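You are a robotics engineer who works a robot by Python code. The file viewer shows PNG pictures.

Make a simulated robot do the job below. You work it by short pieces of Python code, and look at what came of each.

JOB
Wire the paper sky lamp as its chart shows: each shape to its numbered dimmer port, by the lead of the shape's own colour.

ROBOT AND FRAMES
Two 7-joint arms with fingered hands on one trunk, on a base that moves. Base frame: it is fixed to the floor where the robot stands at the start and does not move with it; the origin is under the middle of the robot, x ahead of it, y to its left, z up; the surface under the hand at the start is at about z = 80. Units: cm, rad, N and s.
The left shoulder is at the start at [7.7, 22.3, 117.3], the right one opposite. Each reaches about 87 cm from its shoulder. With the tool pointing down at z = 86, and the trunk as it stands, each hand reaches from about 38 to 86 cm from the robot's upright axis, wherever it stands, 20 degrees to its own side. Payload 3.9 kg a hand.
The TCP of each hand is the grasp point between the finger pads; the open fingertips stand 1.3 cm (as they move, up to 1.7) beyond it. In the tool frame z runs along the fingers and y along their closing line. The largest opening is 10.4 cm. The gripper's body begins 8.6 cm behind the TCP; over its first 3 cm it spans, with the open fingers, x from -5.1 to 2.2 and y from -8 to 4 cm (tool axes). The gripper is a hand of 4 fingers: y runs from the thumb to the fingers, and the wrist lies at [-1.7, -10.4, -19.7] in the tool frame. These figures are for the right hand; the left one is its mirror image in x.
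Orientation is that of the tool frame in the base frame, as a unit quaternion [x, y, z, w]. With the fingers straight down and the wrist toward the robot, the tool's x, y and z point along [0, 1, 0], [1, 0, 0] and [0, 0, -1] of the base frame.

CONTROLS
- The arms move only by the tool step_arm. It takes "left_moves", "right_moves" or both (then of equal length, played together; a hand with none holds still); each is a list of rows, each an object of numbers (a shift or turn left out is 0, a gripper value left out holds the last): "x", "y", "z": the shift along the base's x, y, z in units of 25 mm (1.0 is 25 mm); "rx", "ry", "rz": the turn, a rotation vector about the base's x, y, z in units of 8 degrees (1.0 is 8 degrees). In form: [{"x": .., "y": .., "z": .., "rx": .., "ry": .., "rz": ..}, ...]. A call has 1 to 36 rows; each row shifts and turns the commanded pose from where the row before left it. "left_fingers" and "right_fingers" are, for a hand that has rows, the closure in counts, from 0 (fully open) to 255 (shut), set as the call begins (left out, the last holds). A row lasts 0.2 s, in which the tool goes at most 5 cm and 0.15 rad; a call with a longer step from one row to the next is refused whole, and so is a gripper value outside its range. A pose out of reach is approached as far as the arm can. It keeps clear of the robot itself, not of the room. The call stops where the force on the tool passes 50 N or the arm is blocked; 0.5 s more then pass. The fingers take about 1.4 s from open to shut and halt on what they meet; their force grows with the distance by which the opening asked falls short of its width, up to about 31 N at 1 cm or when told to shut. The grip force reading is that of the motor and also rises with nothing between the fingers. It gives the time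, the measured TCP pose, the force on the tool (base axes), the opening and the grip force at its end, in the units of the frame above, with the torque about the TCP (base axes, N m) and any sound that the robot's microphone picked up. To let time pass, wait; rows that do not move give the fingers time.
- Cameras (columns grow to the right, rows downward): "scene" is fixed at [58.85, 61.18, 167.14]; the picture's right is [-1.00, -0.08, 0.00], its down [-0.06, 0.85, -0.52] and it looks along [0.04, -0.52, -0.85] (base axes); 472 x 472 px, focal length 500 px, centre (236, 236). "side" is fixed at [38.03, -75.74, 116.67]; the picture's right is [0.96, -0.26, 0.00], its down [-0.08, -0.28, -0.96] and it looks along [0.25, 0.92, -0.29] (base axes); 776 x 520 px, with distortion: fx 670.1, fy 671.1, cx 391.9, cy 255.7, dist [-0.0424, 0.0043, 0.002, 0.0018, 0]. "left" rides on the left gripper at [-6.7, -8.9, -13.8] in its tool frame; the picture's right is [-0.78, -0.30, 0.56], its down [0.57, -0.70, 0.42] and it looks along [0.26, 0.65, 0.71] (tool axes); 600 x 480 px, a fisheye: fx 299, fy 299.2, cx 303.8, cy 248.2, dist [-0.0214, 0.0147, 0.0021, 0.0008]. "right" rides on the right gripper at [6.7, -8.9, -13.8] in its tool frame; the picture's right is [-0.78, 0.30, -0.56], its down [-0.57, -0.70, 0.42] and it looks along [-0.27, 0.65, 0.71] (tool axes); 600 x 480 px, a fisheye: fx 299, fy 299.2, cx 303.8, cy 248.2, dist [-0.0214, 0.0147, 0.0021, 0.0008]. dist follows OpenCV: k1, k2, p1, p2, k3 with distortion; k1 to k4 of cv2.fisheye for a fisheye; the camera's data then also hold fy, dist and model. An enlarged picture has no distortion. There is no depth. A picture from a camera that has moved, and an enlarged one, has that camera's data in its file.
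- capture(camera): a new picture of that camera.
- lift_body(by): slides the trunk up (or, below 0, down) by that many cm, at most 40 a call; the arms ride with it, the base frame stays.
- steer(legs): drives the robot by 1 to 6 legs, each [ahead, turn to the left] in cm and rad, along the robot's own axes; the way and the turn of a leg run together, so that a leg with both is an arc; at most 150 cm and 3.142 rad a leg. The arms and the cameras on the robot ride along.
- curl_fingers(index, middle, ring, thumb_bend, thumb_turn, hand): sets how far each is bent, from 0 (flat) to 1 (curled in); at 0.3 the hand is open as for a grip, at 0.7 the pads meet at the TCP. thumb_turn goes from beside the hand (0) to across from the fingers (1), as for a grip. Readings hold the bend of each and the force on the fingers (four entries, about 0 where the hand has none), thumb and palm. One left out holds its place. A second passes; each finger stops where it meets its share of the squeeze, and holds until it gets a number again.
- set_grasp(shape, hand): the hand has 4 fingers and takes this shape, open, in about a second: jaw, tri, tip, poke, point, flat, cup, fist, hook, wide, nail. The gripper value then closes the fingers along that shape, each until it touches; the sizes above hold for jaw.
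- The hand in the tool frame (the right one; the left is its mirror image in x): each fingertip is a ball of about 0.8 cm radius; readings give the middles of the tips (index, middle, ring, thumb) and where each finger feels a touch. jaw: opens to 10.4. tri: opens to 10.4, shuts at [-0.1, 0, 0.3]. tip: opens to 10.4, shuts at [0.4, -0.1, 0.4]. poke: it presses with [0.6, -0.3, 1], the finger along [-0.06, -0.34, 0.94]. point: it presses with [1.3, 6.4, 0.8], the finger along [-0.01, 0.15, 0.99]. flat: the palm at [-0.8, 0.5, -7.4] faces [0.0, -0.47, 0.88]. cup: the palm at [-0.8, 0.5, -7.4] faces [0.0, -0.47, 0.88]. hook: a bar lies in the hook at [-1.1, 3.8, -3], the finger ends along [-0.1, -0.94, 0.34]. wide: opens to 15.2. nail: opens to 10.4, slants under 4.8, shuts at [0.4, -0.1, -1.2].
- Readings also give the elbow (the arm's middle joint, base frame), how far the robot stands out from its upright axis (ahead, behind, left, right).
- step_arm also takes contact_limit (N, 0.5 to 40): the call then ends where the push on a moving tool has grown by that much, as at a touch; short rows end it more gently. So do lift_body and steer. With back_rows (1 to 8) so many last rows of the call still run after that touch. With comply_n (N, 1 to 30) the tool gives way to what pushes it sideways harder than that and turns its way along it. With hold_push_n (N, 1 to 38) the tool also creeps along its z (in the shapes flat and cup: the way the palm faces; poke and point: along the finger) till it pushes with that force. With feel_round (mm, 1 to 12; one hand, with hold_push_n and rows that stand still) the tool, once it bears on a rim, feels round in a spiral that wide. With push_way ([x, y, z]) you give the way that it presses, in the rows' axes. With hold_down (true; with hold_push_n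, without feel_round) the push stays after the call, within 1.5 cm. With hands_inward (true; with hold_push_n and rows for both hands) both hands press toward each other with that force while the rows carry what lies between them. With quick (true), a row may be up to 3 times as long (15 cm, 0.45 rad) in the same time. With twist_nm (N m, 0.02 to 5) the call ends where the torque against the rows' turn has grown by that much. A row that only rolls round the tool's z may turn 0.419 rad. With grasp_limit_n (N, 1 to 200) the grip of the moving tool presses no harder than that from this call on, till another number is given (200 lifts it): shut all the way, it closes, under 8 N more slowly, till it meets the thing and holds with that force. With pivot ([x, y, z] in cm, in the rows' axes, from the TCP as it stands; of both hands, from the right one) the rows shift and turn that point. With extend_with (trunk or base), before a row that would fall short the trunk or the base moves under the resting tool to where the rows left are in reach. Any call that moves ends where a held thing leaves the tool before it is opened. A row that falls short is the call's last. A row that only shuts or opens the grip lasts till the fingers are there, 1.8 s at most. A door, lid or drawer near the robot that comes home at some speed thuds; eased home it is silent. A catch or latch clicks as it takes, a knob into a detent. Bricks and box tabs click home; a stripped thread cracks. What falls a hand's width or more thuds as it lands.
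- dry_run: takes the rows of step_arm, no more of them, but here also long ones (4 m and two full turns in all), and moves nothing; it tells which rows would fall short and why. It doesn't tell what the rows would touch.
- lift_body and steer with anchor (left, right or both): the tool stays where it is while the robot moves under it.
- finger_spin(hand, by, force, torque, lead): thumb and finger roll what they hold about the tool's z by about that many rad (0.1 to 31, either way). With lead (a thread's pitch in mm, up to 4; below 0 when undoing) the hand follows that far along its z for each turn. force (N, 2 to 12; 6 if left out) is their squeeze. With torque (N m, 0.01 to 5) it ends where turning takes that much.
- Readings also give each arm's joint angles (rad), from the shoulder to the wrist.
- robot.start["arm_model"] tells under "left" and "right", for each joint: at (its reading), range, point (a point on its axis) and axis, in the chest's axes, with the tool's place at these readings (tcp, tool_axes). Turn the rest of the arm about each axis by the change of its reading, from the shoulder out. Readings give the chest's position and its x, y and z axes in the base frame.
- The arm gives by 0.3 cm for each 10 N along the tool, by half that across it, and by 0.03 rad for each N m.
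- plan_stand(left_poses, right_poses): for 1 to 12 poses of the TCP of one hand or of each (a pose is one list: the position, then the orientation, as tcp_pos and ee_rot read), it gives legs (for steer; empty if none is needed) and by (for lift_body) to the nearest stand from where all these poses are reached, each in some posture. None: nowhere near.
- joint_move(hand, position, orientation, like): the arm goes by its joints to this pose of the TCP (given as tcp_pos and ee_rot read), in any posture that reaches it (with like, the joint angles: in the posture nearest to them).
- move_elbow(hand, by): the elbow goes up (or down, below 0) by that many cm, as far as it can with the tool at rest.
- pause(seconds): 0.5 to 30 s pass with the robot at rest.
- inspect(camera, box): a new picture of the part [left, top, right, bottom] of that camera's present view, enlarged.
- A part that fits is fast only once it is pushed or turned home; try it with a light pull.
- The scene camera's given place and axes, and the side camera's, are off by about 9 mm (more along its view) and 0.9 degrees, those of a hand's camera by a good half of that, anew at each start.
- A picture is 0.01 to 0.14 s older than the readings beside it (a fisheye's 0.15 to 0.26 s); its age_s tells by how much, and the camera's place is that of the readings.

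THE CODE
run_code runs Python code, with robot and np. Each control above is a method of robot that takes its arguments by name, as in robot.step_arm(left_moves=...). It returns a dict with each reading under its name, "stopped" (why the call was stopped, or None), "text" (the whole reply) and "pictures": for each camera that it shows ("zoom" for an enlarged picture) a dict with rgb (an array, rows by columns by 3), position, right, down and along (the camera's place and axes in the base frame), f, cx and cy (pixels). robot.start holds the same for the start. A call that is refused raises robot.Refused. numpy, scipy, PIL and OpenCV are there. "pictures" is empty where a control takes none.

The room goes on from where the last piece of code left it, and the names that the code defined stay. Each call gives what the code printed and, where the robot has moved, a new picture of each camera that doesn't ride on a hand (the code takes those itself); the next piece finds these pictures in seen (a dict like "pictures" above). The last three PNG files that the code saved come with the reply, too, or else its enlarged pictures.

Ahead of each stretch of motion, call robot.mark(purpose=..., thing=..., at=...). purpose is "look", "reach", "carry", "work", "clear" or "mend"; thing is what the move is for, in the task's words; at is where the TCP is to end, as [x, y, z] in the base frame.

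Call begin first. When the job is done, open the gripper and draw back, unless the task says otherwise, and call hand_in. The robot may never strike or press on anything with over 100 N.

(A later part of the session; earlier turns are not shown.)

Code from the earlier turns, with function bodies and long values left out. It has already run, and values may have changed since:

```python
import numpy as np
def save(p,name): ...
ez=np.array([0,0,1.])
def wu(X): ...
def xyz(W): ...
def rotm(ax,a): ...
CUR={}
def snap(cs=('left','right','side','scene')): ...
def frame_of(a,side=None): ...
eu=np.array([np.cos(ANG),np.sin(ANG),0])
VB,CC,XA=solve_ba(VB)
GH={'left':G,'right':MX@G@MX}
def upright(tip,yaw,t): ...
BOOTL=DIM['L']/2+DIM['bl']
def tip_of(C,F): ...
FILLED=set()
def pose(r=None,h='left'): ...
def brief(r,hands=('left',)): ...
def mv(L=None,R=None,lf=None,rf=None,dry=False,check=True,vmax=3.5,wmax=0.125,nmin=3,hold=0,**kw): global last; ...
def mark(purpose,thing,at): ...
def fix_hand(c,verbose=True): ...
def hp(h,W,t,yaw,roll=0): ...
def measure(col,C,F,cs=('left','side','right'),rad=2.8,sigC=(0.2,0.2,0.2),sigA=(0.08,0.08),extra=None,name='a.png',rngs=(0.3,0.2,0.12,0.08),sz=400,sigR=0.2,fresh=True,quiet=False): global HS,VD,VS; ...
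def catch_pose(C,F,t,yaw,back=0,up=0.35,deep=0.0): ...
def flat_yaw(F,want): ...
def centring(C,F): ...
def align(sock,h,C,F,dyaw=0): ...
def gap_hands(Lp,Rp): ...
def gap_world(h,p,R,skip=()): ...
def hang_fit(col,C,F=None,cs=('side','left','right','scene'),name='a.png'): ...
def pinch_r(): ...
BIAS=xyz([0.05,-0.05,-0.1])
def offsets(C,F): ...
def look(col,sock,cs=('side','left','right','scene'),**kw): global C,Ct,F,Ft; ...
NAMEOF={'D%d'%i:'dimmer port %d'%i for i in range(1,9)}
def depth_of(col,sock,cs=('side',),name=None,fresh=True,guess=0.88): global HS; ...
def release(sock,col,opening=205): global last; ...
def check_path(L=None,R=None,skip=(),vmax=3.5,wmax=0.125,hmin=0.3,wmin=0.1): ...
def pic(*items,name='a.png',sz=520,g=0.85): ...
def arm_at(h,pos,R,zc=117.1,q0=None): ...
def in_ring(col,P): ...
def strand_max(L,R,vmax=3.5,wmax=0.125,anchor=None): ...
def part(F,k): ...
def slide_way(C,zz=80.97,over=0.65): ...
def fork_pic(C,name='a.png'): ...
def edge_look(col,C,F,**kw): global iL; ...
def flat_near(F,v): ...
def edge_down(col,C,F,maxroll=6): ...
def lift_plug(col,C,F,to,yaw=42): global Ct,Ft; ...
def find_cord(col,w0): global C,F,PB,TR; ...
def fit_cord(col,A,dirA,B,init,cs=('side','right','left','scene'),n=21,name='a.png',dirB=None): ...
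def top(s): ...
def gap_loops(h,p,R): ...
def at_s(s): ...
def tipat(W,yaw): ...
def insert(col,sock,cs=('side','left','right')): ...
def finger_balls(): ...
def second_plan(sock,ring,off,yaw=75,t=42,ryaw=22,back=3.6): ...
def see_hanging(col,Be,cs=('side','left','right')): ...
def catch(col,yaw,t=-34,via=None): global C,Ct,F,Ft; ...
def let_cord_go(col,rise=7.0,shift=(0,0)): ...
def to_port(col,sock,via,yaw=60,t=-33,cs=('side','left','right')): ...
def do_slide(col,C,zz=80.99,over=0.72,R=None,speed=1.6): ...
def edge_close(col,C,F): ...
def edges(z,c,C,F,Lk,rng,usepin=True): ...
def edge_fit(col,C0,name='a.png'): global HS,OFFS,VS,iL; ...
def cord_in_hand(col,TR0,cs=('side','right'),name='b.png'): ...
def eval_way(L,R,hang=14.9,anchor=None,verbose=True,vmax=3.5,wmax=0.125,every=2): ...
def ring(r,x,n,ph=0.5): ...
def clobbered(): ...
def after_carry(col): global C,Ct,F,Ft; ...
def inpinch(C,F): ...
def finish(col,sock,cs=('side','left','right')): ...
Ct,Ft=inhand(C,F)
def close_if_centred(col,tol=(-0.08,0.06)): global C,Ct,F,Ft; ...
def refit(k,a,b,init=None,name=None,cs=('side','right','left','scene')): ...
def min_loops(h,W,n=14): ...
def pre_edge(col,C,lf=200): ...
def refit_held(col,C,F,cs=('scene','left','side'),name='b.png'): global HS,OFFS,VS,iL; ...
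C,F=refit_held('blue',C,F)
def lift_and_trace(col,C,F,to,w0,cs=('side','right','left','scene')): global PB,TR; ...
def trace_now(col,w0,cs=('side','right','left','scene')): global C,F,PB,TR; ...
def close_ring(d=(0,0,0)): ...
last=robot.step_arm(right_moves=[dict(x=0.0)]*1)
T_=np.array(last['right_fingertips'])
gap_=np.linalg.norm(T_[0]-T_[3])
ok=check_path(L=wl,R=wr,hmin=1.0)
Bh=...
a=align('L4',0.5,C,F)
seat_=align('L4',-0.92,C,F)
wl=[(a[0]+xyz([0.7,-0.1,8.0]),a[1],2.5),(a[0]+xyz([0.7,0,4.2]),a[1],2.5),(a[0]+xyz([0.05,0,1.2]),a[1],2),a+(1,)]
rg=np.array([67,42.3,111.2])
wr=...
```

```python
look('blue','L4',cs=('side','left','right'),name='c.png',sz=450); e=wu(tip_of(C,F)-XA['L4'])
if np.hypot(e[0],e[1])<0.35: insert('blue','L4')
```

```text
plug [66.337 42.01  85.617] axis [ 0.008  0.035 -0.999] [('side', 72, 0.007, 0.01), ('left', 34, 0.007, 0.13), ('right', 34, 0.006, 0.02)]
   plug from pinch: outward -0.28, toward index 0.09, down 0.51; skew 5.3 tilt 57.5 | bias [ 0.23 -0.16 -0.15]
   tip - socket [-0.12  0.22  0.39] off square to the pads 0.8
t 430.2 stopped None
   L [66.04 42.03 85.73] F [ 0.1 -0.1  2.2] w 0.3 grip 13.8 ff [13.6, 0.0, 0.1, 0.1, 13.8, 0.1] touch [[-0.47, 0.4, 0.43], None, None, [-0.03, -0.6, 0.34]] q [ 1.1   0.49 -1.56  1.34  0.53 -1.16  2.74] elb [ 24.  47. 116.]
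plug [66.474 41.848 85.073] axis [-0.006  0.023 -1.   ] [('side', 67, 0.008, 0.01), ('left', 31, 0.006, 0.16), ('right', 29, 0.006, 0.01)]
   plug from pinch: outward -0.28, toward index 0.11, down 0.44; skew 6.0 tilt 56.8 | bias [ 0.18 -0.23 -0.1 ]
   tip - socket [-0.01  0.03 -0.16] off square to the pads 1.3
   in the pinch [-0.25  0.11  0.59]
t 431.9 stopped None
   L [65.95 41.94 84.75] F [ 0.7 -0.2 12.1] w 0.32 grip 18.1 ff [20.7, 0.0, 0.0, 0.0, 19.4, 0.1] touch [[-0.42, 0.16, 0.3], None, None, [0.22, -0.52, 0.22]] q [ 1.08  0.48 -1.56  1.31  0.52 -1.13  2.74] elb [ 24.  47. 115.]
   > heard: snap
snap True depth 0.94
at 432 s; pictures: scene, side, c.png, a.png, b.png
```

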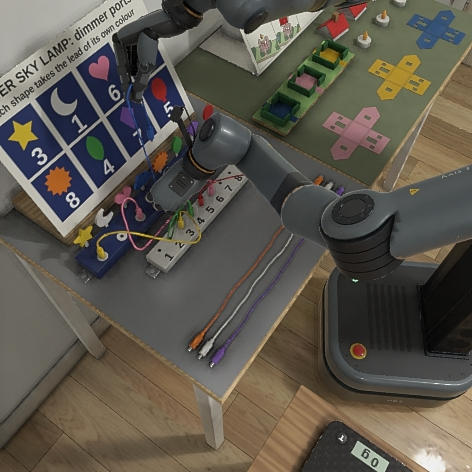

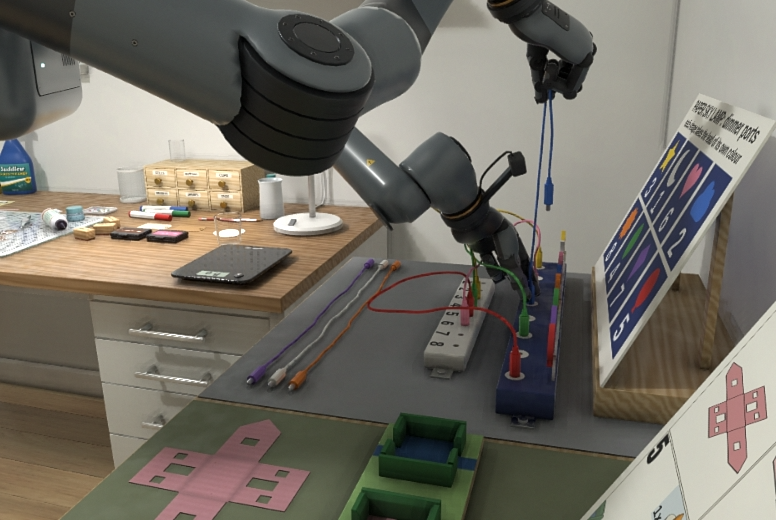

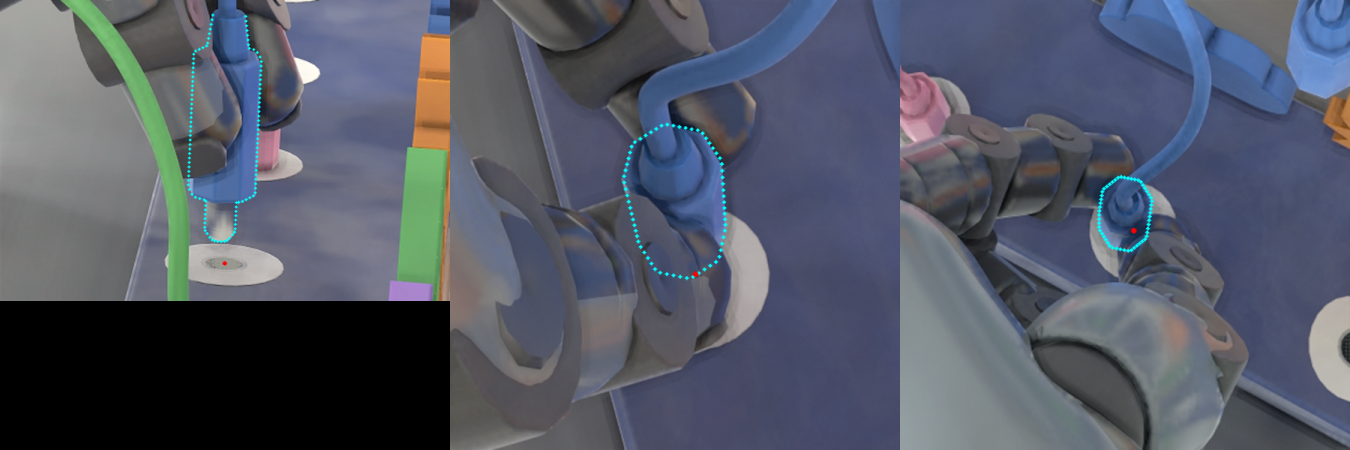

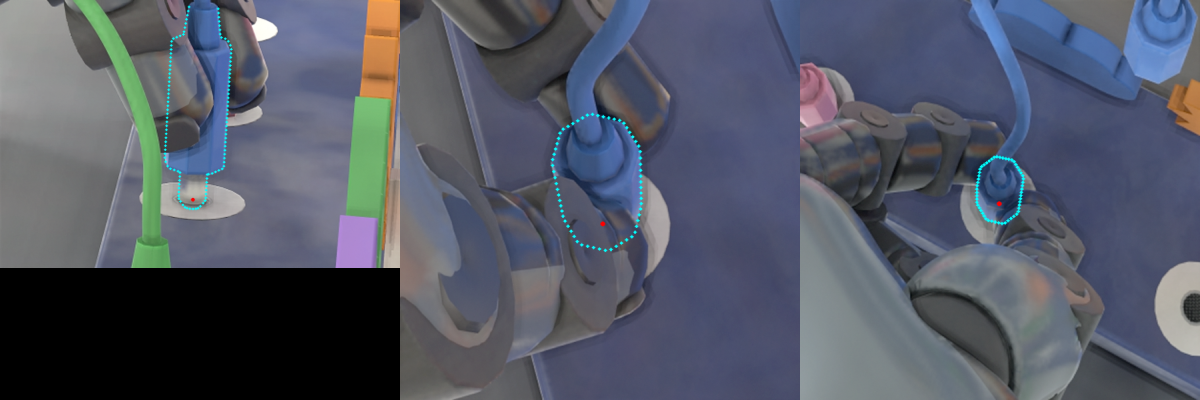

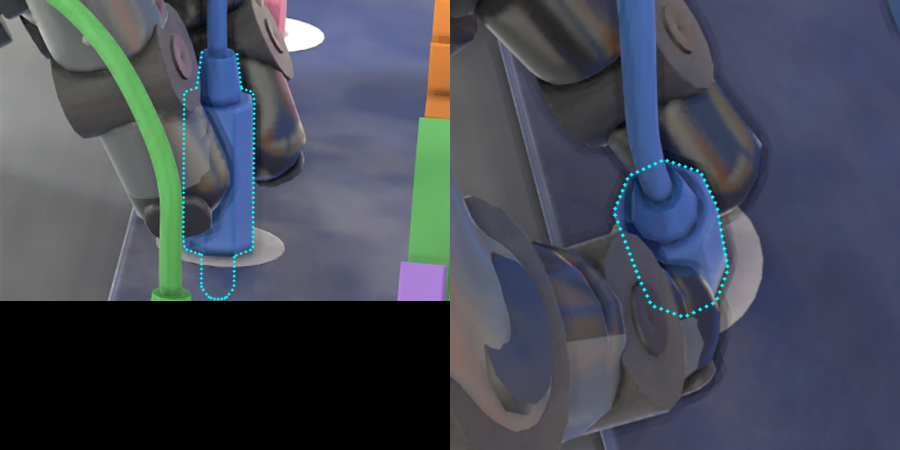

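```python
FILLED.add('L4'); print(last['right_wrist_force'],last['right_mean force'],np.linalg.norm(top('L4')-pinch_r()))
pr,Rr=pose(None,'right'); Rg=Rr@GH['right']; print(wu(Rg[:,0]),wu(Rg[:,2]))
Bh,Fh=measure('blue',pinch_r()+xyz([1.4,-2.9,-12.5]),frame_of(-ez,eu),cs=('side','right'),sigC=(.5,.5,.5),sigA=(.1,.1),sigR=0.01,rad=3.2,rngs=(0.6,0.4,0.3,0.2,0.12,0.08),name='c.png'); print('hang',wu(Bh-pinch_r()).round(2))
rg=np.array([54,40.5,107])
for t_,y_ in ((35,23),(20,25),(10,25),(0,25),(10,10),(0,10),(10,-5),(10,45),(20,0)):
    Rp=hp('right',rg,t_,y_); Bn=xyz(rg)+rotm(ez,np.radians(y_-23))@xyz([1.4,-2.8,-12.7])
    print(t_,y_,[gap_hands(catch_pose(Bn,frame_of(-ez,eu),-34,yl,up=0.45),Rp)[0] for yl in (30,45,60,75,88)],np.round(arm_at('right',*Rp,126.1)[:2],2))
```

```text
[-0.2, -1.5, -2.3] [0.04, -0.04, -1.95] 24.83627837253434
[-0.321  0.752  0.576] [-0.223  0.531 -0.818]
plug [68.135 39.039 99.102] axis [ 0.02   0.021 -1.   ] [('side', 123, 0.005, 0.01), ('right', 50, 0.009, 0.03)]
hang [  1.37  -3.47 -12.14]
35 23 [-0.1, -0.0, -0.0, -1.0, -1.2] [0.5 6. ]
20 25 [0.4, 1.3, 1.5, 1.3, 1.3] [0.37 6.  ]
10 25 [1.0, 1.6, 1.9, 2.4, 2.8] [0.29 6.  ]
0 25 [1.3, 1.6, 1.9, 2.4, 2.8] [0.23 6.  ]
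10 10 [1.6, 1.9, 2.4, 2.8, 2.6] [0.13 6.  ]
0 10 [1.6, 1.9, 2.4, 2.8, 3.3] [0.16 6.  ]
10 -5 [1.9, 2.4, 2.8, 2.6, 2.6] [0.08 6.  ]
10 45 [-0.2, 0.7, 1.5, 1.8, 2.2] [0.5 6. ]
20 0 [1.6, 1.3, 1.2, 1.2, 1.0] [0.05 6.  ]
at 432 s; pictures: c.png
```

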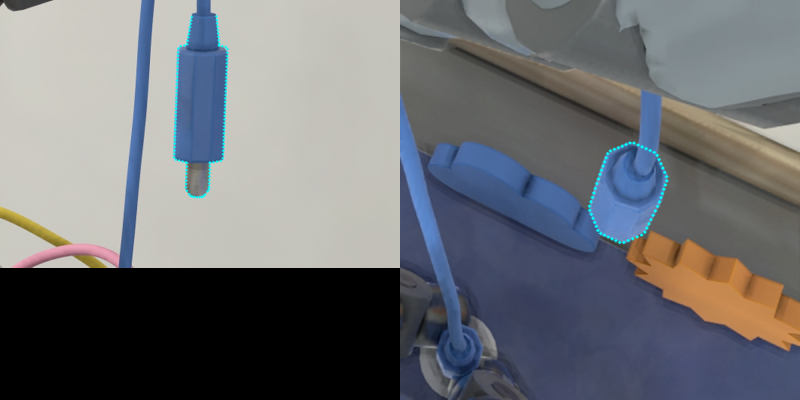

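```python
pr,Rr=pose(None,'right'); mark('clear','blue plug in the cloud socket',pr-[0,0,1.4])
mv(R=[(pr-[0,0,1.4],Rr)],nmin=2,hold=1,check=False); print(last['right_wrist_force'],last['left_wrist_force'])
release('L4','blue')
p,R=pose(); rg=np.array([54.5,40.5,106.2]); Be=xyz(rg)+xyz([1.7,-2.9,-12.4]); pre=catch_pose(Be,frame_of(-ez,eu),-34,72,back=3.6,up=0.6); r0=wu(pinch_r()); print(r0)
wl=[(p+xyz([-0.9,0.2,1.8]),R,1.5),(p+xyz([-1.6,0.2,5.5]),R,2),(p+xyz([-3.5,-0.8,9.3]),R,2),(p+xyz([-8.5,-2.5,10.3]),pre[1],2.5),pre+(2.5,)]
wr=[hp('right',r0+[0.3,0.3,0],32,23)+(1.5,),hp('right',r0+[0.8,1,-0.1],24,24)+(2,),hp('right',r0+[-0.5,0.8,-0.1],17,25)+(2,),hp('right',[61,41.8,109.1],13,25)+(2.5,),hp('right',rg,12,25)+(2.5,)]
o=eval_way(wl,wr,hang=12.4,anchor='L4',every=1); print(check_path(L=wl,R=wr,skip=('L4',)),mv(L=wl,R=wr,dry=True))
```

```text
t 433.6 stopped None
   R [ 66.99  41.92 110.02] F [ 0.2  0.6 -0.5] w 0.02 grip 3.2 ff [0.0, 0.1, 0.0, 0.0, 0.0, 0.0] touch None q [ 0.94  0.44 -0.72  1.61  0.54 -1.32  1.61] elb [ 52.  -3. 113.]
[0.5, 0.4, -0.5] [1.4, -0.7, 12.0]
t 434.6 stopped None
   L [65.82 42.03 85.09] F [-0.6 -0.1  0.5] w 2.19 grip 0.2 ff [0.0, 0.1, 0.0, 0.0, 0.0, 0.0] touch None q [ 1.08  0.48 -1.56  1.32  0.52 -1.15  2.73] elb [ 24.  46. 115.]
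[ 66.933  42.495 109.94 ]
0 [66.5 41.9 86.4] [ 67.   42.6 110. ] strand 23.6 hands 6.3 | B-L 3.6 cam | strand-L 3.3 thumb1 | B-loop (7.2, 'green') | L (-1.5, 'green', 'palmR') R 16.1
1 [66.5 41.9 86.4] [ 67.1  42.7 110. ] strand 23.6 hands 5.9 | B-L 3.9 cam | strand-L 3.2 thumb1 | B-loop (7.4, 'green') | L (-1.4, 'green', 'palmR') R 16.0
2 [66.5 41.9 86.4] [ 67.3  43.  110. ] strand 23.6 hands 5.3 | B-L 4.5 cam | strand-L 3.0 thumb2 | B-loop (7.7, 'green') | L (-1.4, 'green', 'palmR') R 15.9
3 [66.5 41.9 86.4] [ 67.5  43.3 110. ] strand 23.6 hands 4.7 | B-L 5.1 cam | strand-L 2.7 thumb2 | B-loop (7.6, 'pink') | L (-0.8, 'green', 'ring2') R 15.8
4 [66.5 41.9 86.4] [ 67.4  43.5 109.9] strand 23.6 hands 4.3 | B-L 4.9 thumb2 | strand-L 1.8 index3 | B-loop (7.5, 'pink') | L (-0.3, 'green', 'ring1') R 15.7
5 [66.5 41.9 86.4] [ 66.8  43.4 109.9] strand 23.6 hands 3.7 | B-L 4.3 index3 | strand-L 2.0 index3 | B-loop (7.5, 'green') | L (0.3, 'green', 'ring1') R 15.6
6 [66.5 41.9 86.4] [ 65.7  43.1 109.8] strand 23.5 hands 3.7 | B-L 3.7 index3 | strand-L 2.9 index3 | B-loop (6.5, 'green') | L (1.5, 'green', 'ring1') R 15.6
7 [66.5 41.9 86.4] [ 63.8  42.6 109.6] strand 23.3 hands 4.1 | B-L 3.4 index3 | strand-L 4.0 index3 | B-loop (4.8, 'green') | L (2.2, 'pink', 'index3') R 15.7
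8 [66.5 41.9 86.4] [ 61.7  42.1 109.2] strand 23.3 hands 4.4 | B-L 3.1 index3 | strand-L 5.1 index3 | B-loop (3.2, 'green') | L (2.9, 'pink', 'index3') R 15.3
9 [66.5 41.9 86.4] [ 59.4  41.5 108.5] strand 23.2 hands 4.3 | B-L 2.8 index3 | strand-L 5.9 index3 | B-loop (2.0, 'green') | L (3.7, 'green', 'index2') R 14.5
10 [66.5 41.9 86.4] [ 56.9  41.  107.4] strand 23.1 hands 3.6 | B-L 2.4 index3 | strand-L 6.4 index2 | B-loop (2.3, 'pink') | L (4.0, 'yellow', 'index1') R 13.4
11 [66.5 41.9 86.4] [ 55.2  40.7 106.6] strand 23.2 hands 3.0 | B-L 2.1 index3 | strand-L 6.0 palmI | B-loop (2.9, 'pink') | L (4.0, 'yellow', 'index1') R 12.8
12 [66.5 41.9 86.4] [ 54.4  40.6 106.3] strand 23.3 hands 2.7 | B-L 2.0 index3 | strand-L 5.8 palmI | B-loop (3.4, 'pink') | L (4.1, 'yellow', 'index1') R 12.5
   gaps: hands (2.7, 'cam', 'palmR', 25) {'left': (1.1, 'D3', 'ring1', 0), 'right': (14.25, 'chart', 'ring1', 6)} of 26
13 rows; every row is in reach

True True
at 435 s; pictures: scene, side
```

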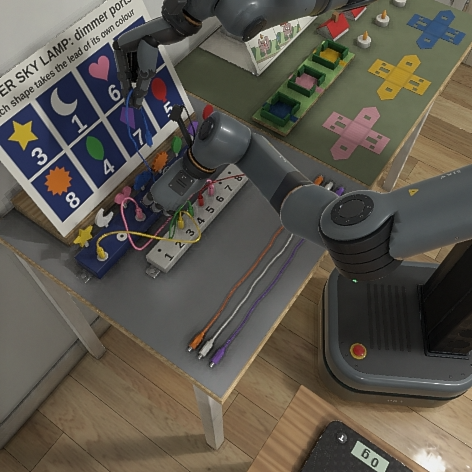

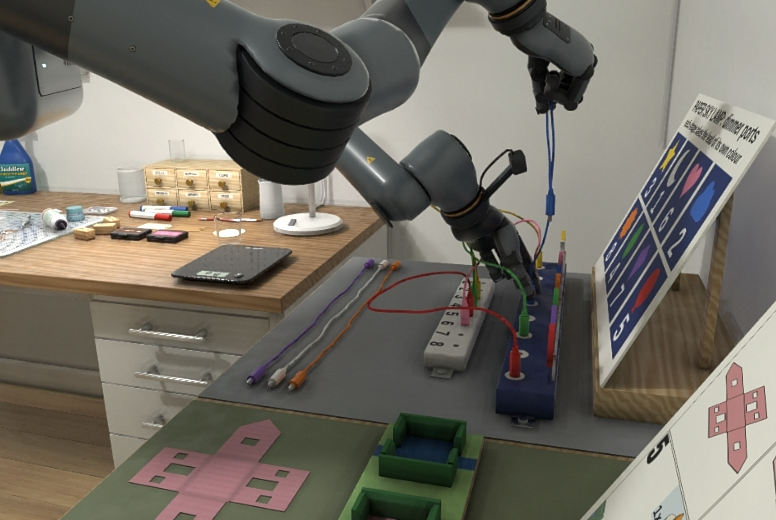

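```python
mark('reach','blue lead, second plug',catch_pose(Be,frame_of(-ez,eu),-34,72)[0])
mv(L=wl,R=wr,lf=200,hold=6)
print(depth_of('blue','L4'))
snap(); fix_hand('right',False); fix_hand('left',False)
C,F=hang_fit('blue',Be,cs=('side','left','right')); print(wu(C-pinch_r()).round(2),flat_yaw(F,70)); centring(C,F)
pic(('side',xyz([58,42,95]),15),('scene',xyz([58,44,93]),17),name='b.png',sz=600)
```

```text
t 439.1 stopped None
   L [52.37 38.85 94.48] F [-0.   0.1  0.1] w 2.16 grip 0.1 ff [0.1, 0.0, 0.1, 0.0, 0.0, 0.0] touch None q [ 0.81  0.87 -1.34  2.11  0.23 -1.53  2.71] elb [ 13.  53. 114.]
   R [ 54.55  39.99 106.37] F [ 0.1 -0.1 -0.4] w 0.02 grip 3.4 ff [0.1, 0.0, 0.0, 0.0, 0.0, 0.0] touch None q [ 1.    0.35 -0.98  1.8   0.42 -1.78  1.7 ] elb [ 51.   0. 113.]
   off right [-0.051 -0.14  -0.222]
0.92
plug [55.324 38.06  94.207] axis [ 0.021 -0.018 -1.   ] [('side', 107, 0.01, 0.06), ('left', 58, 0.01, 0.05), ('right', 63, 0.011, 0.07)]
roll [('side', 42.1, 0.91, 0.107), ('left', 42.8, 0.94, 0.191), ('right', 44.6, 0.89, 0.133)] -> turn -2.2
[  0.92  -2.35 -11.87] 71.92397402411181
   plug from pinch: outward 2.48, toward index 0.19, down 0.23; skew -0.3 tilt 57.3 | bias [ 0.02 -0.06 -0.01]
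at 440 s; pictures: scene, side, a.png, b.png
```

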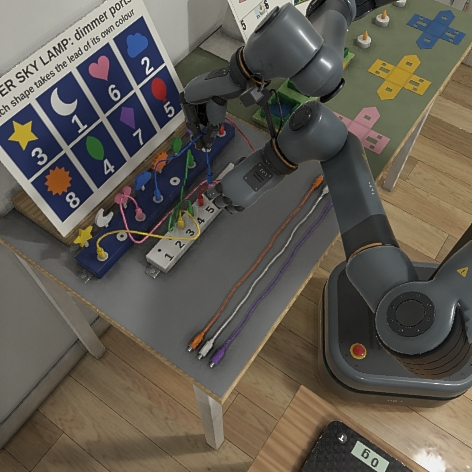

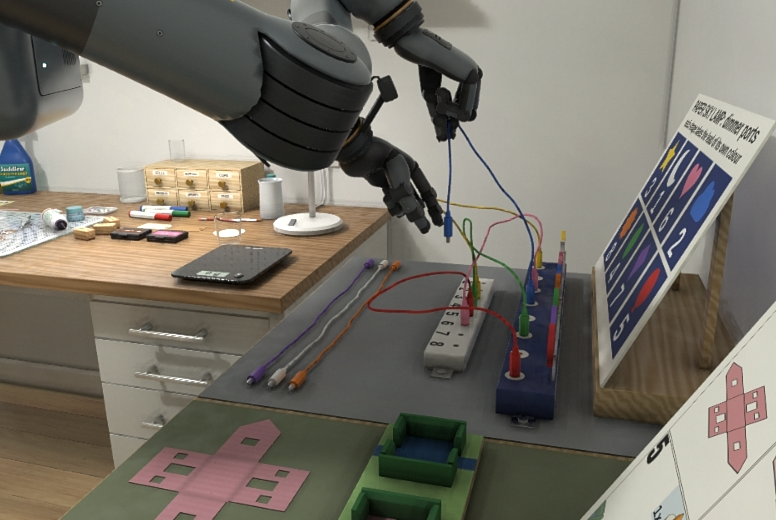

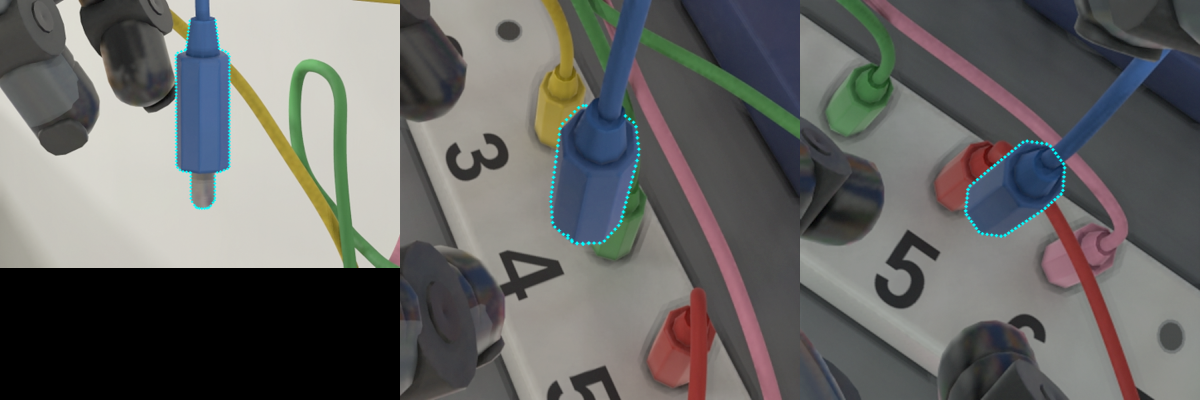

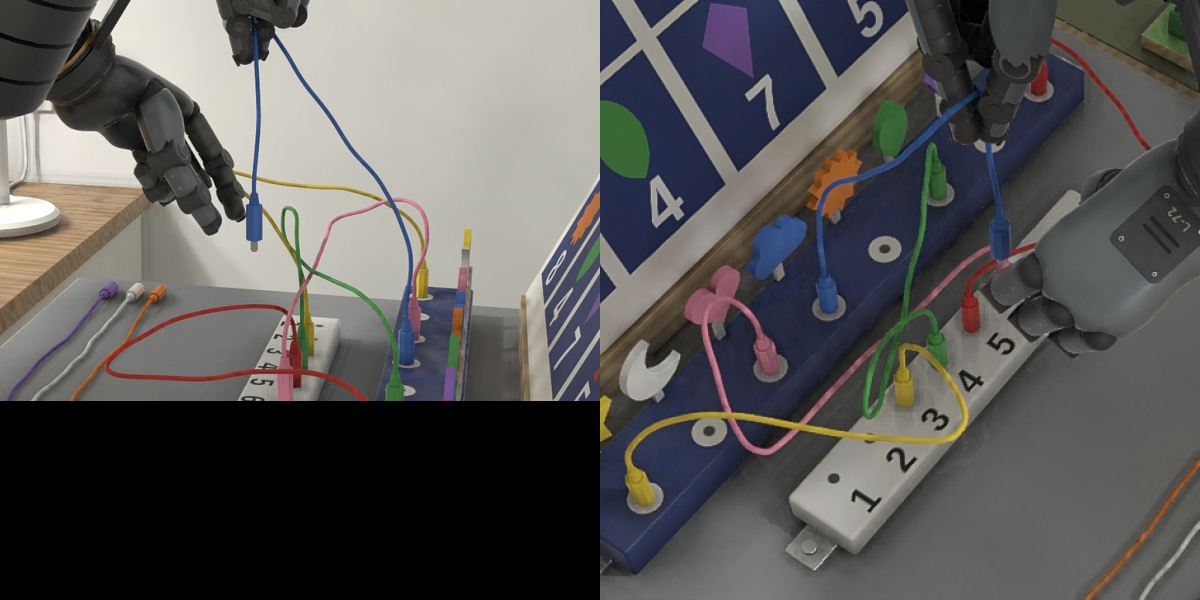

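```python
def catch(col,yaw,t=-34,want=-0.08):
    global C,F,Ct,Ft
    b=centring(C,F); fin=catch_pose(C,F,t,yaw,up=0.45,deep=-want); fin=(fin[0]-0.6*(b-BIAS),fin[1])
    assert check_path(L=[fin])
    mark('reach',col+' lead, second plug',fin[0])
    mv(L=[fin],vmax=2.0,hold=2)
    if close_if_centred(col,(-0.22,0.03)): return True
    do,dy,da,ow,y,a=offsets(C,F); do,dy,da=inpinch(C,F); p,R=pose()
    if abs(do)<0.8 and abs(dy)<0.8:
        mv(L=[(p+(do-want)*ow+dy*y+(da-0.45)*a,R)],nmin=1,hold=2,check=False)
        return close_if_centred(col,(-0.22,0.03))
yaw=flat_yaw(F,70); g_=gap_hands(catch_pose(C,F,-34,yaw,up=0.45),pose(None,'right')); print(g_); assert g_[0]>0.9
catch('blue',yaw)
```

```text
(1.6, 'cam', 'palmR')
   plug from pinch: outward 2.48, toward index 0.19, down 0.23; skew -0.3 tilt 57.3 | bias [ 0.02 -0.06 -0.01]
   gaps: hands (1.6, 'cam', 'palmR', 5) {'left': (8.77, 'D4', 'index3', 5)} of 6
t 441.6 stopped None
   L [54.79 38.29 94.91] F [0.1 0.1 0.3] w 2.16 grip 0.2 ff [0.0, 0.0, 0.0, 0.0, 0.0, 0.0] touch None q [ 0.84  0.79 -1.32  2.03  0.25 -1.53  2.7 ] elb [ 14.  52. 114.]
plug [55.569 38.114 94.233] axis [ 0.042 -0.021 -0.999] [('side', 93, 0.007, 0.05), ('left', 49, 0.014, 0.07), ('right', 62, 0.013, 0.03)]
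   in the pinch [0.08 0.1  0.55]
NOT CLOSED
t 442.7 stopped None
   L [54.83 38.38 94.74] F [0.  0.  0.4] w 2.16 grip 0.0 ff [0.0, 0.0, 0.0, 0.1, 0.0, 0.1] touch None q [ 0.84  0.79 -1.32  2.02  0.24 -1.52  2.7 ] elb [ 14.  52. 114.]
plug [55.606 38.121 94.243] axis [ 0.042 -0.015 -0.999] [('side', 92, 0.006, 0.04), ('left', 48, 0.009, 0.06), ('right', 62, 0.011, 0.03)]
   in the pinch [0.05 0.01 0.41]
NOT CLOSED
at 443 s; pictures: scene, side, b.png
```

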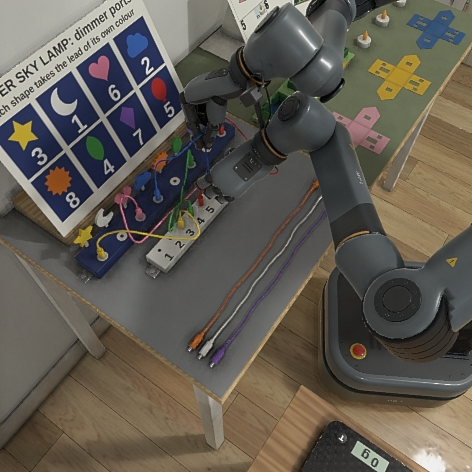

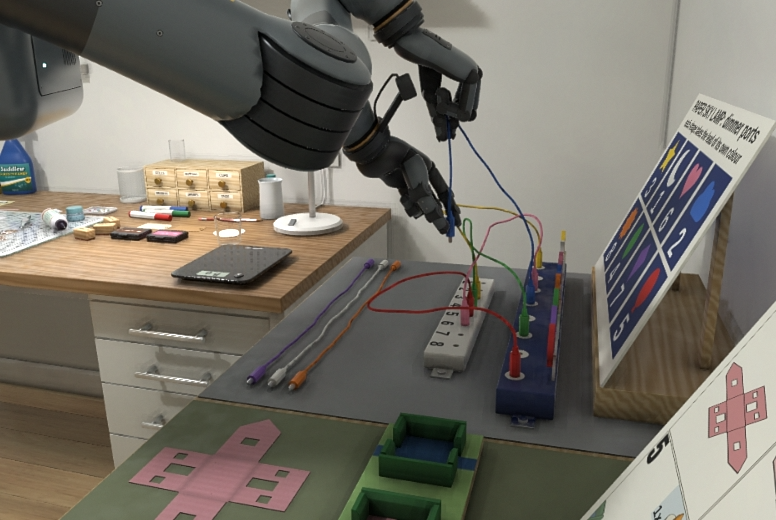

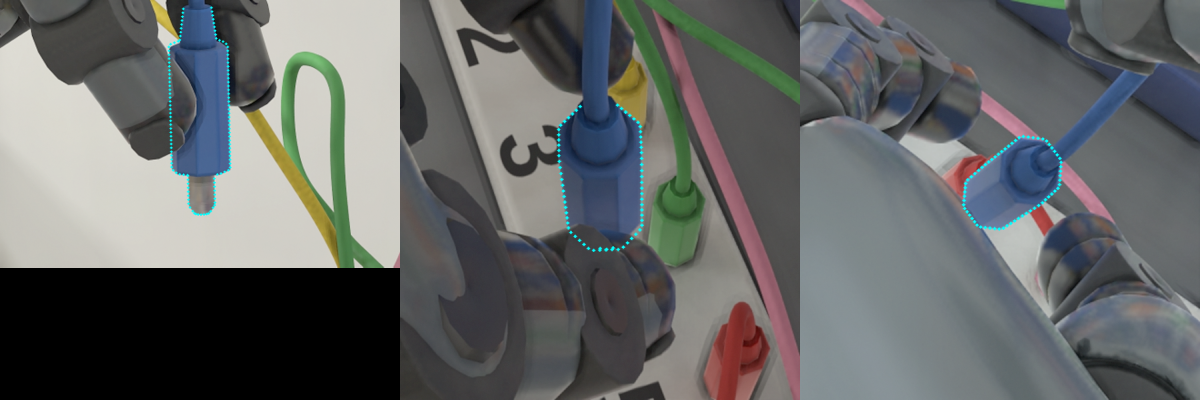

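```python
do,dy,da,ow,y_,a_=offsets(C,F); p,R=pose()
mv(L=[(p+0.17*ow,R)],nmin=1,hold=1,check=False)
close_if_centred('blue',(-0.24,0.03))
```

```text
t 443.6 stopped None
   L [55.08 38.27 94.69] F [-0.5  0.1  0.2] w 2.16 grip 0.0 ff [0.0, 0.1, 0.0, 0.1, 0.0, 0.0] touch None q [ 0.84  0.79 -1.32  2.02  0.25 -1.52  2.7 ] elb [ 15.  52. 114.]
plug [55.6   38.128 94.231] axis [ 0.04  -0.015 -0.999] [('side', 86, 0.006, 0.05), ('left', 50, 0.011, 0.07), ('right', 47, 0.01, 0.03)]
   in the pinch [-0.11 -0.01  0.4 ]
t 445.3 stopped None
   L [55.08 38.28 94.69] F [ 0.1 -0.   0.1] w 0.53 grip 14.1 ff [13.1, 0.0, 0.0, 0.0, 13.1, 0.0] touch [[-0.46, 0.35, 0.42], None, None, [0.1, -0.63, 0.24]] q [ 0.84  0.79 -1.32  2.02  0.25 -1.52  2.7 ] elb [ 15.  52. 114.]
   touch [[-0.46, 0.35, 0.42], None, None, [0.1, -0.63, 0.24]]
plug [55.48  38.215 94.247] axis [ 0.089  0.074 -0.993] [('side', 81, 0.008, 0.02), ('left', 29, 0.014, 0.05), ('right', 16, 0.01, 0.03)]
   plug from pinch: outward -0.25, toward index 0.08, down 0.34; skew 6.0 tilt 58.0 | bias [ 0.08 -0.08  0.  ]
[-0.24  0.04  0.36] [[-0.69, 0.83, 0.36], [1.06, -0.32, -5.39], [3.01, -0.72, -6.14], [0.19, -1.06, 0.23]]
at 445 s; pictures: scene, side, b.png, a.png
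```

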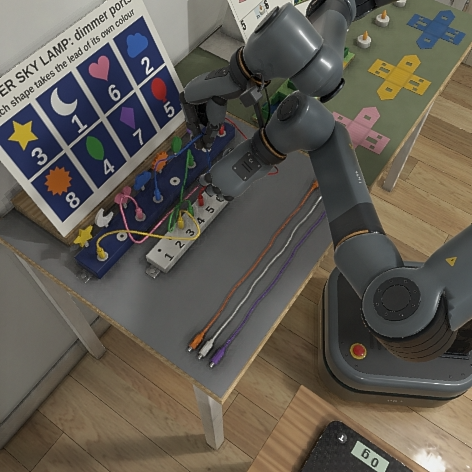

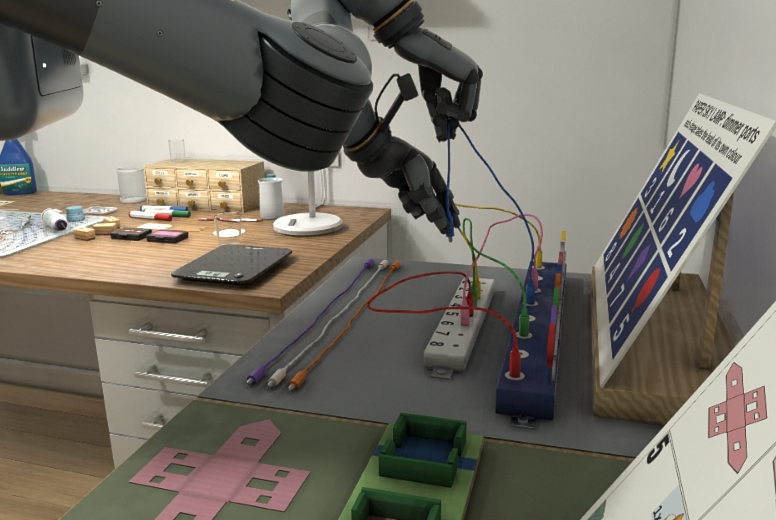

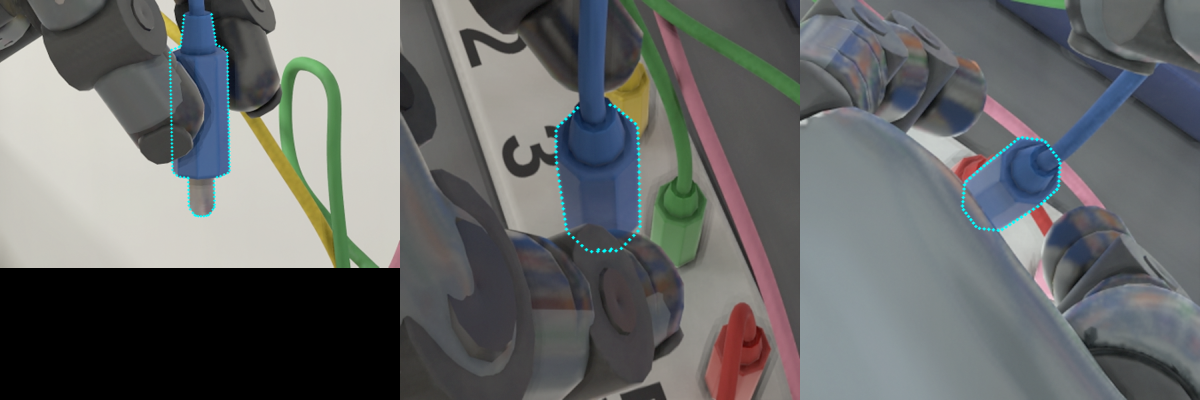

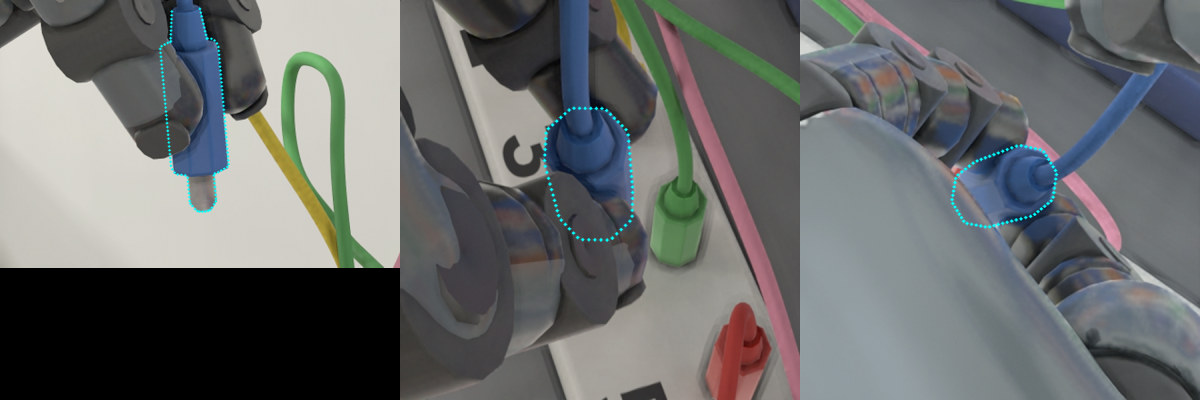

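```python
pr,Rr=pose(None,'right'); print([gap_hands(pose(),(pr+s*xyz([2.5,0.5,7]),Rr)) for s in (0,0.3,0.6,1)])
let_cord_go('blue',shift=(2.5,0.5))
```

```text
[(1.7, 'cam', 'palmR'), (3.4, 'cam', 'ring2'), (4.3, 'cam', 'ring2'), (6.1, 'cam', 'ring2')]
t 448.2 stopped None
   R [ 57.11  40.47 113.63] F [ 0.1 -0.5 -0.6] w 5.82 grip 0.0 ff [0.0, 0.1, 0.1, 0.1, 0.0, 0.0] touch None q [ 1.13  0.35 -0.87  1.74  0.52 -1.84  1.62] elb [ 52.   2. 117.]
   off right [ 0.05  -0.008  0.27 ]
t 448.2 stopped None
   L [55.07 38.26 94.68] F [-0.8 -0.1 -1.5] w 0.46 grip 14.1 ff [14.1, 0.0, 0.1, 0.0, 14.2, 0.1] touch [[-0.44, 0.39, 0.39], None, None, [-0.09, -0.58, 0.32]] q [ 0.84  0.79 -1.32  2.02  0.24 -1.52  2.7 ] elb [ 15.  52. 114.]
at 448 s; pictures: scene, side, a.png
```

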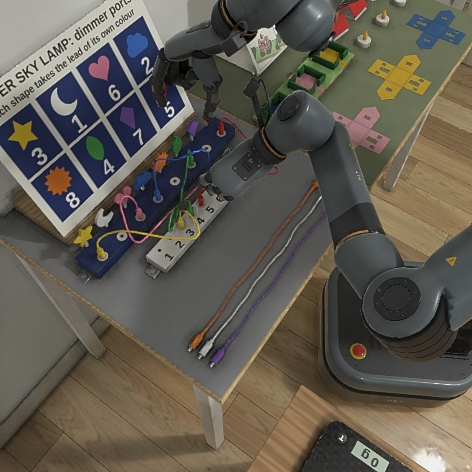

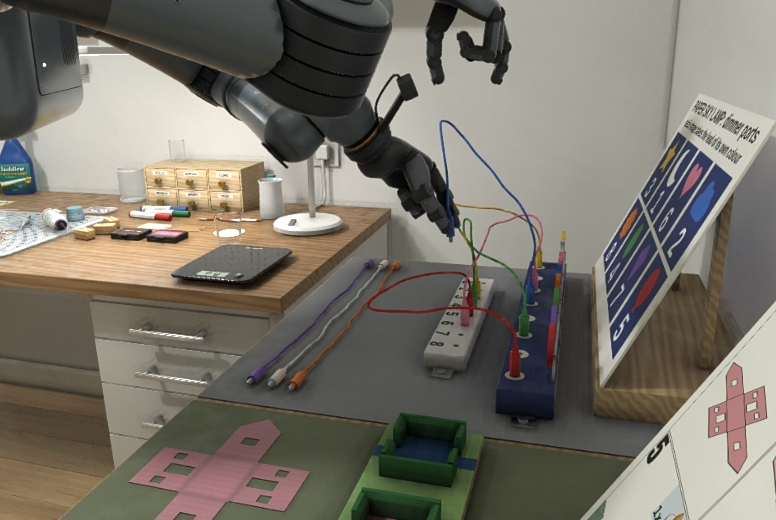

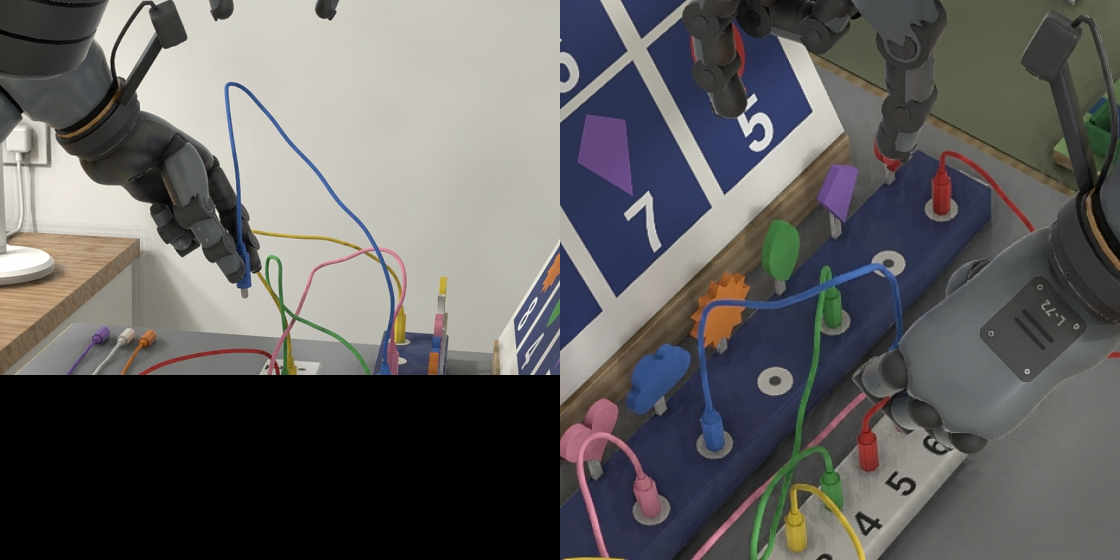

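```python
wl=[upright(xyz(W),y,-33) for W,y in (([51.5,38.8,89.8],70),([49.5,42.5,86.0],66),([50.5,47.0,84.8],62),([53,48.6,84.4],62))]
assert check_path(L=wl); print(min_loops('left',wl))
mark('carry','blue plug to dimmer port 2',upright(XA['D2']+[0,0,0.5],62,-33)[0])
mv(L=wl,vmax=2.6,hold=1)
snap(); pic(('side',xyz([56,45,92]),14),('scene',xyz([56,47,90]),16),name='b.png',sz=600); save(CUR['left'],'a.png')
```

```text
gaps: hands (6.4, 'cam', 'ring2', 0) {'left': (4.08, 'dimmer', 'index3', 15)} of 16
(-1.3, 'yellow', 'palmI', 17, 13)
t 450.4 stopped None
   L [52.68 48.82 87.07] F [0.4 0.1 0. ] w 0.46 grip 14.0 ff [14.6, 0.0, 0.0, 0.0, 14.5, 0.1] touch [[-0.62, 0.43, 0.44], None, None, [-0.3, -0.55, 0.32]] q [ 0.75  1.02 -1.31  1.86  0.35 -1.01  2.44] elb [  9.  55. 116.]
at 450 s; pictures: scene, side, b.png, a.png
```

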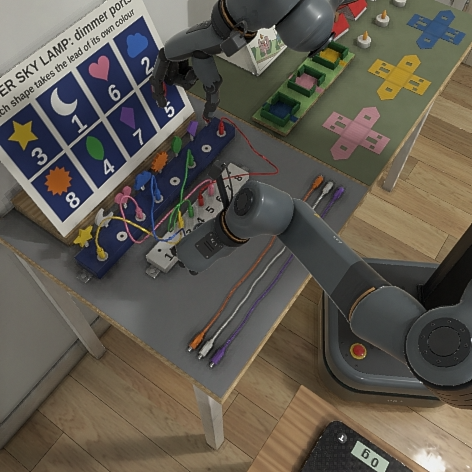

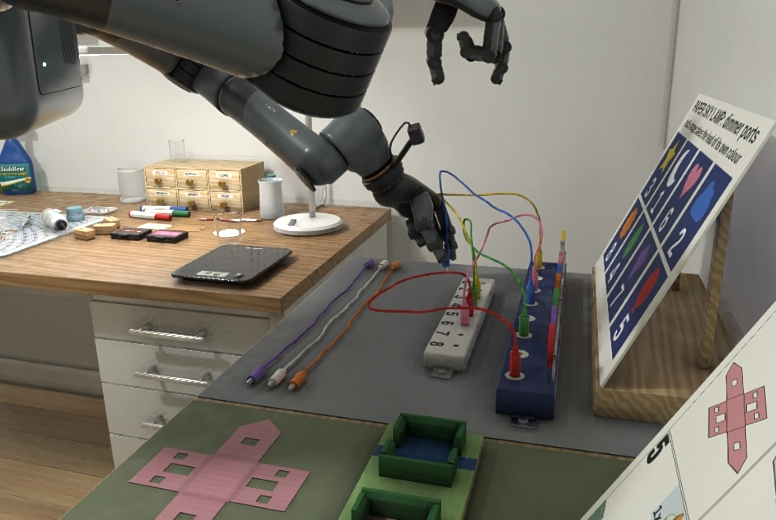

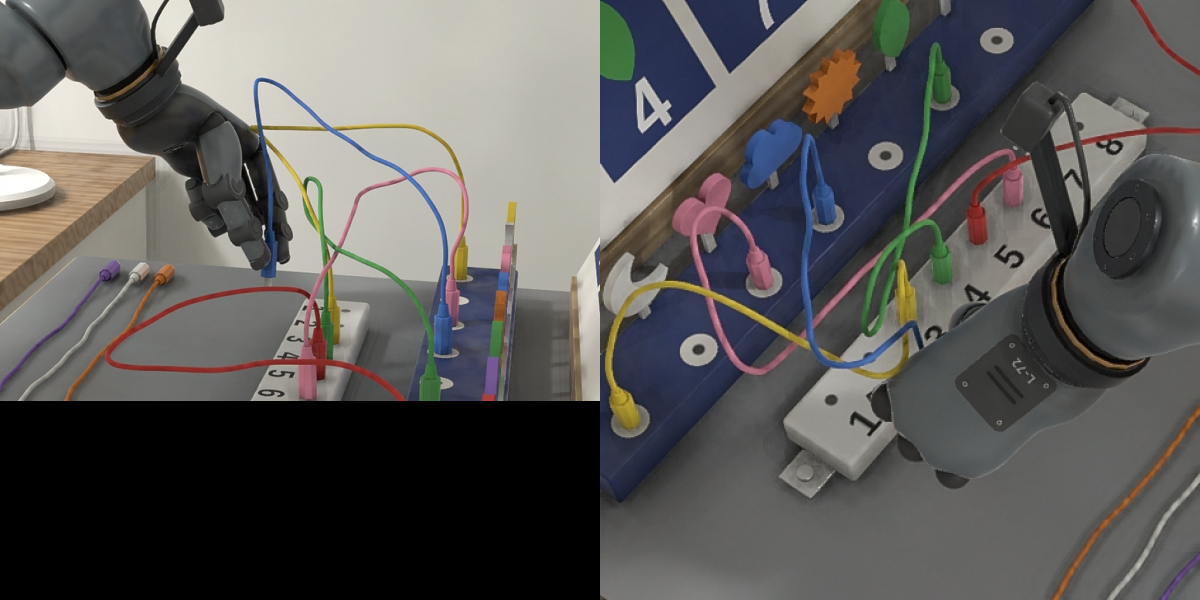

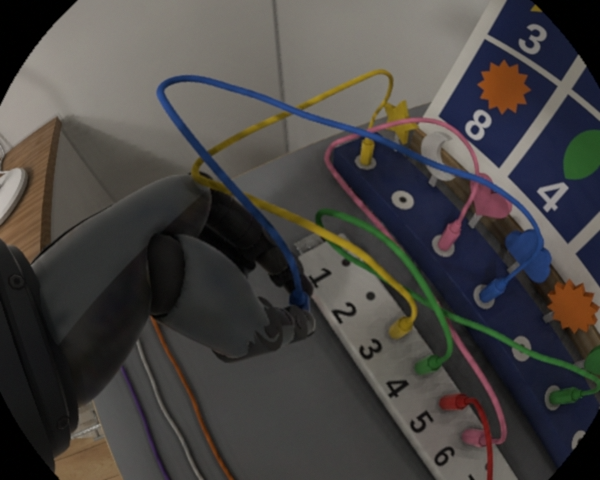

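```python
def to_port(col,sock,via,yaw=60,t=-33,cs=('side','left','right'),**kw):
    wl=[upright(xyz(W),y,t) for W,y in via]+[upright(XA[sock]+xyz([-1.0,0.25,1.5]),yaw,t),upright(XA[sock]+[0,0,0.5],yaw,t)]
    print('   seat',gap_world('left',*upright(XA[sock]-[0,0,0.92],yaw,t))[:2])
    assert check_path(L=wl)
    mark('carry',col+' plug to '+NAMEOF[sock],wl[-1][0])
    mv(L=wl,vmax=2.4,hold=2,**kw)
    look(col,sock,cs=cs,rngs=(0.4,0.3,0.2,0.12,0.08)); print(np.round(inpinch(C,F),2))
    pic(('side',XA[sock]+xyz([2,-4,8]),13),('scene',XA[sock]+xyz([2,-2,8]),15),name='b.png',sz=560)
to_port('blue','D2',[],yaw=62,contact_limit=3.0)
```

```text
seat [(0.71, 'D3', 'thumb3'), (0.74, 'dimmer', 'index3')]
   gaps: hands (6.6, 'cam', 'thumb3', 4) {'left': (0.83, 'D3', 'thumb3', 7)} of 8
t 453.4 stopped None
   L [58.25 47.74 85.49] F [-0.2  0.  -0.1] w 0.46 grip 13.9 ff [13.1, 0.0, 0.0, 0.0, 13.0, 0.0] touch [[-0.5, 0.52, 0.39], None, None, [-0.01, -0.43, 0.31]] q [ 0.83  0.82 -1.34  1.63  0.39 -0.99  2.4 ] elb [ 14.  53. 114.]
plug [58.742 47.631 84.874] axis [ 0.007  0.011 -1.   ] [('side', 56, 0.009, 0.0), ('left', 31, 0.01, 0.08), ('right', 25, 0.015, 0.01)]
   plug from pinch: outward -0.34, toward index 0.14, down 0.38; skew 6.7 tilt 57.7 | bias [ 0.27 -0.14 -0.11]
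   tip - socket [0.09 0.03 0.45] off square to the pads 1.9
[-0.29  0.1   0.42]
at 453 s; pictures: scene, side, a.png, b.png
```

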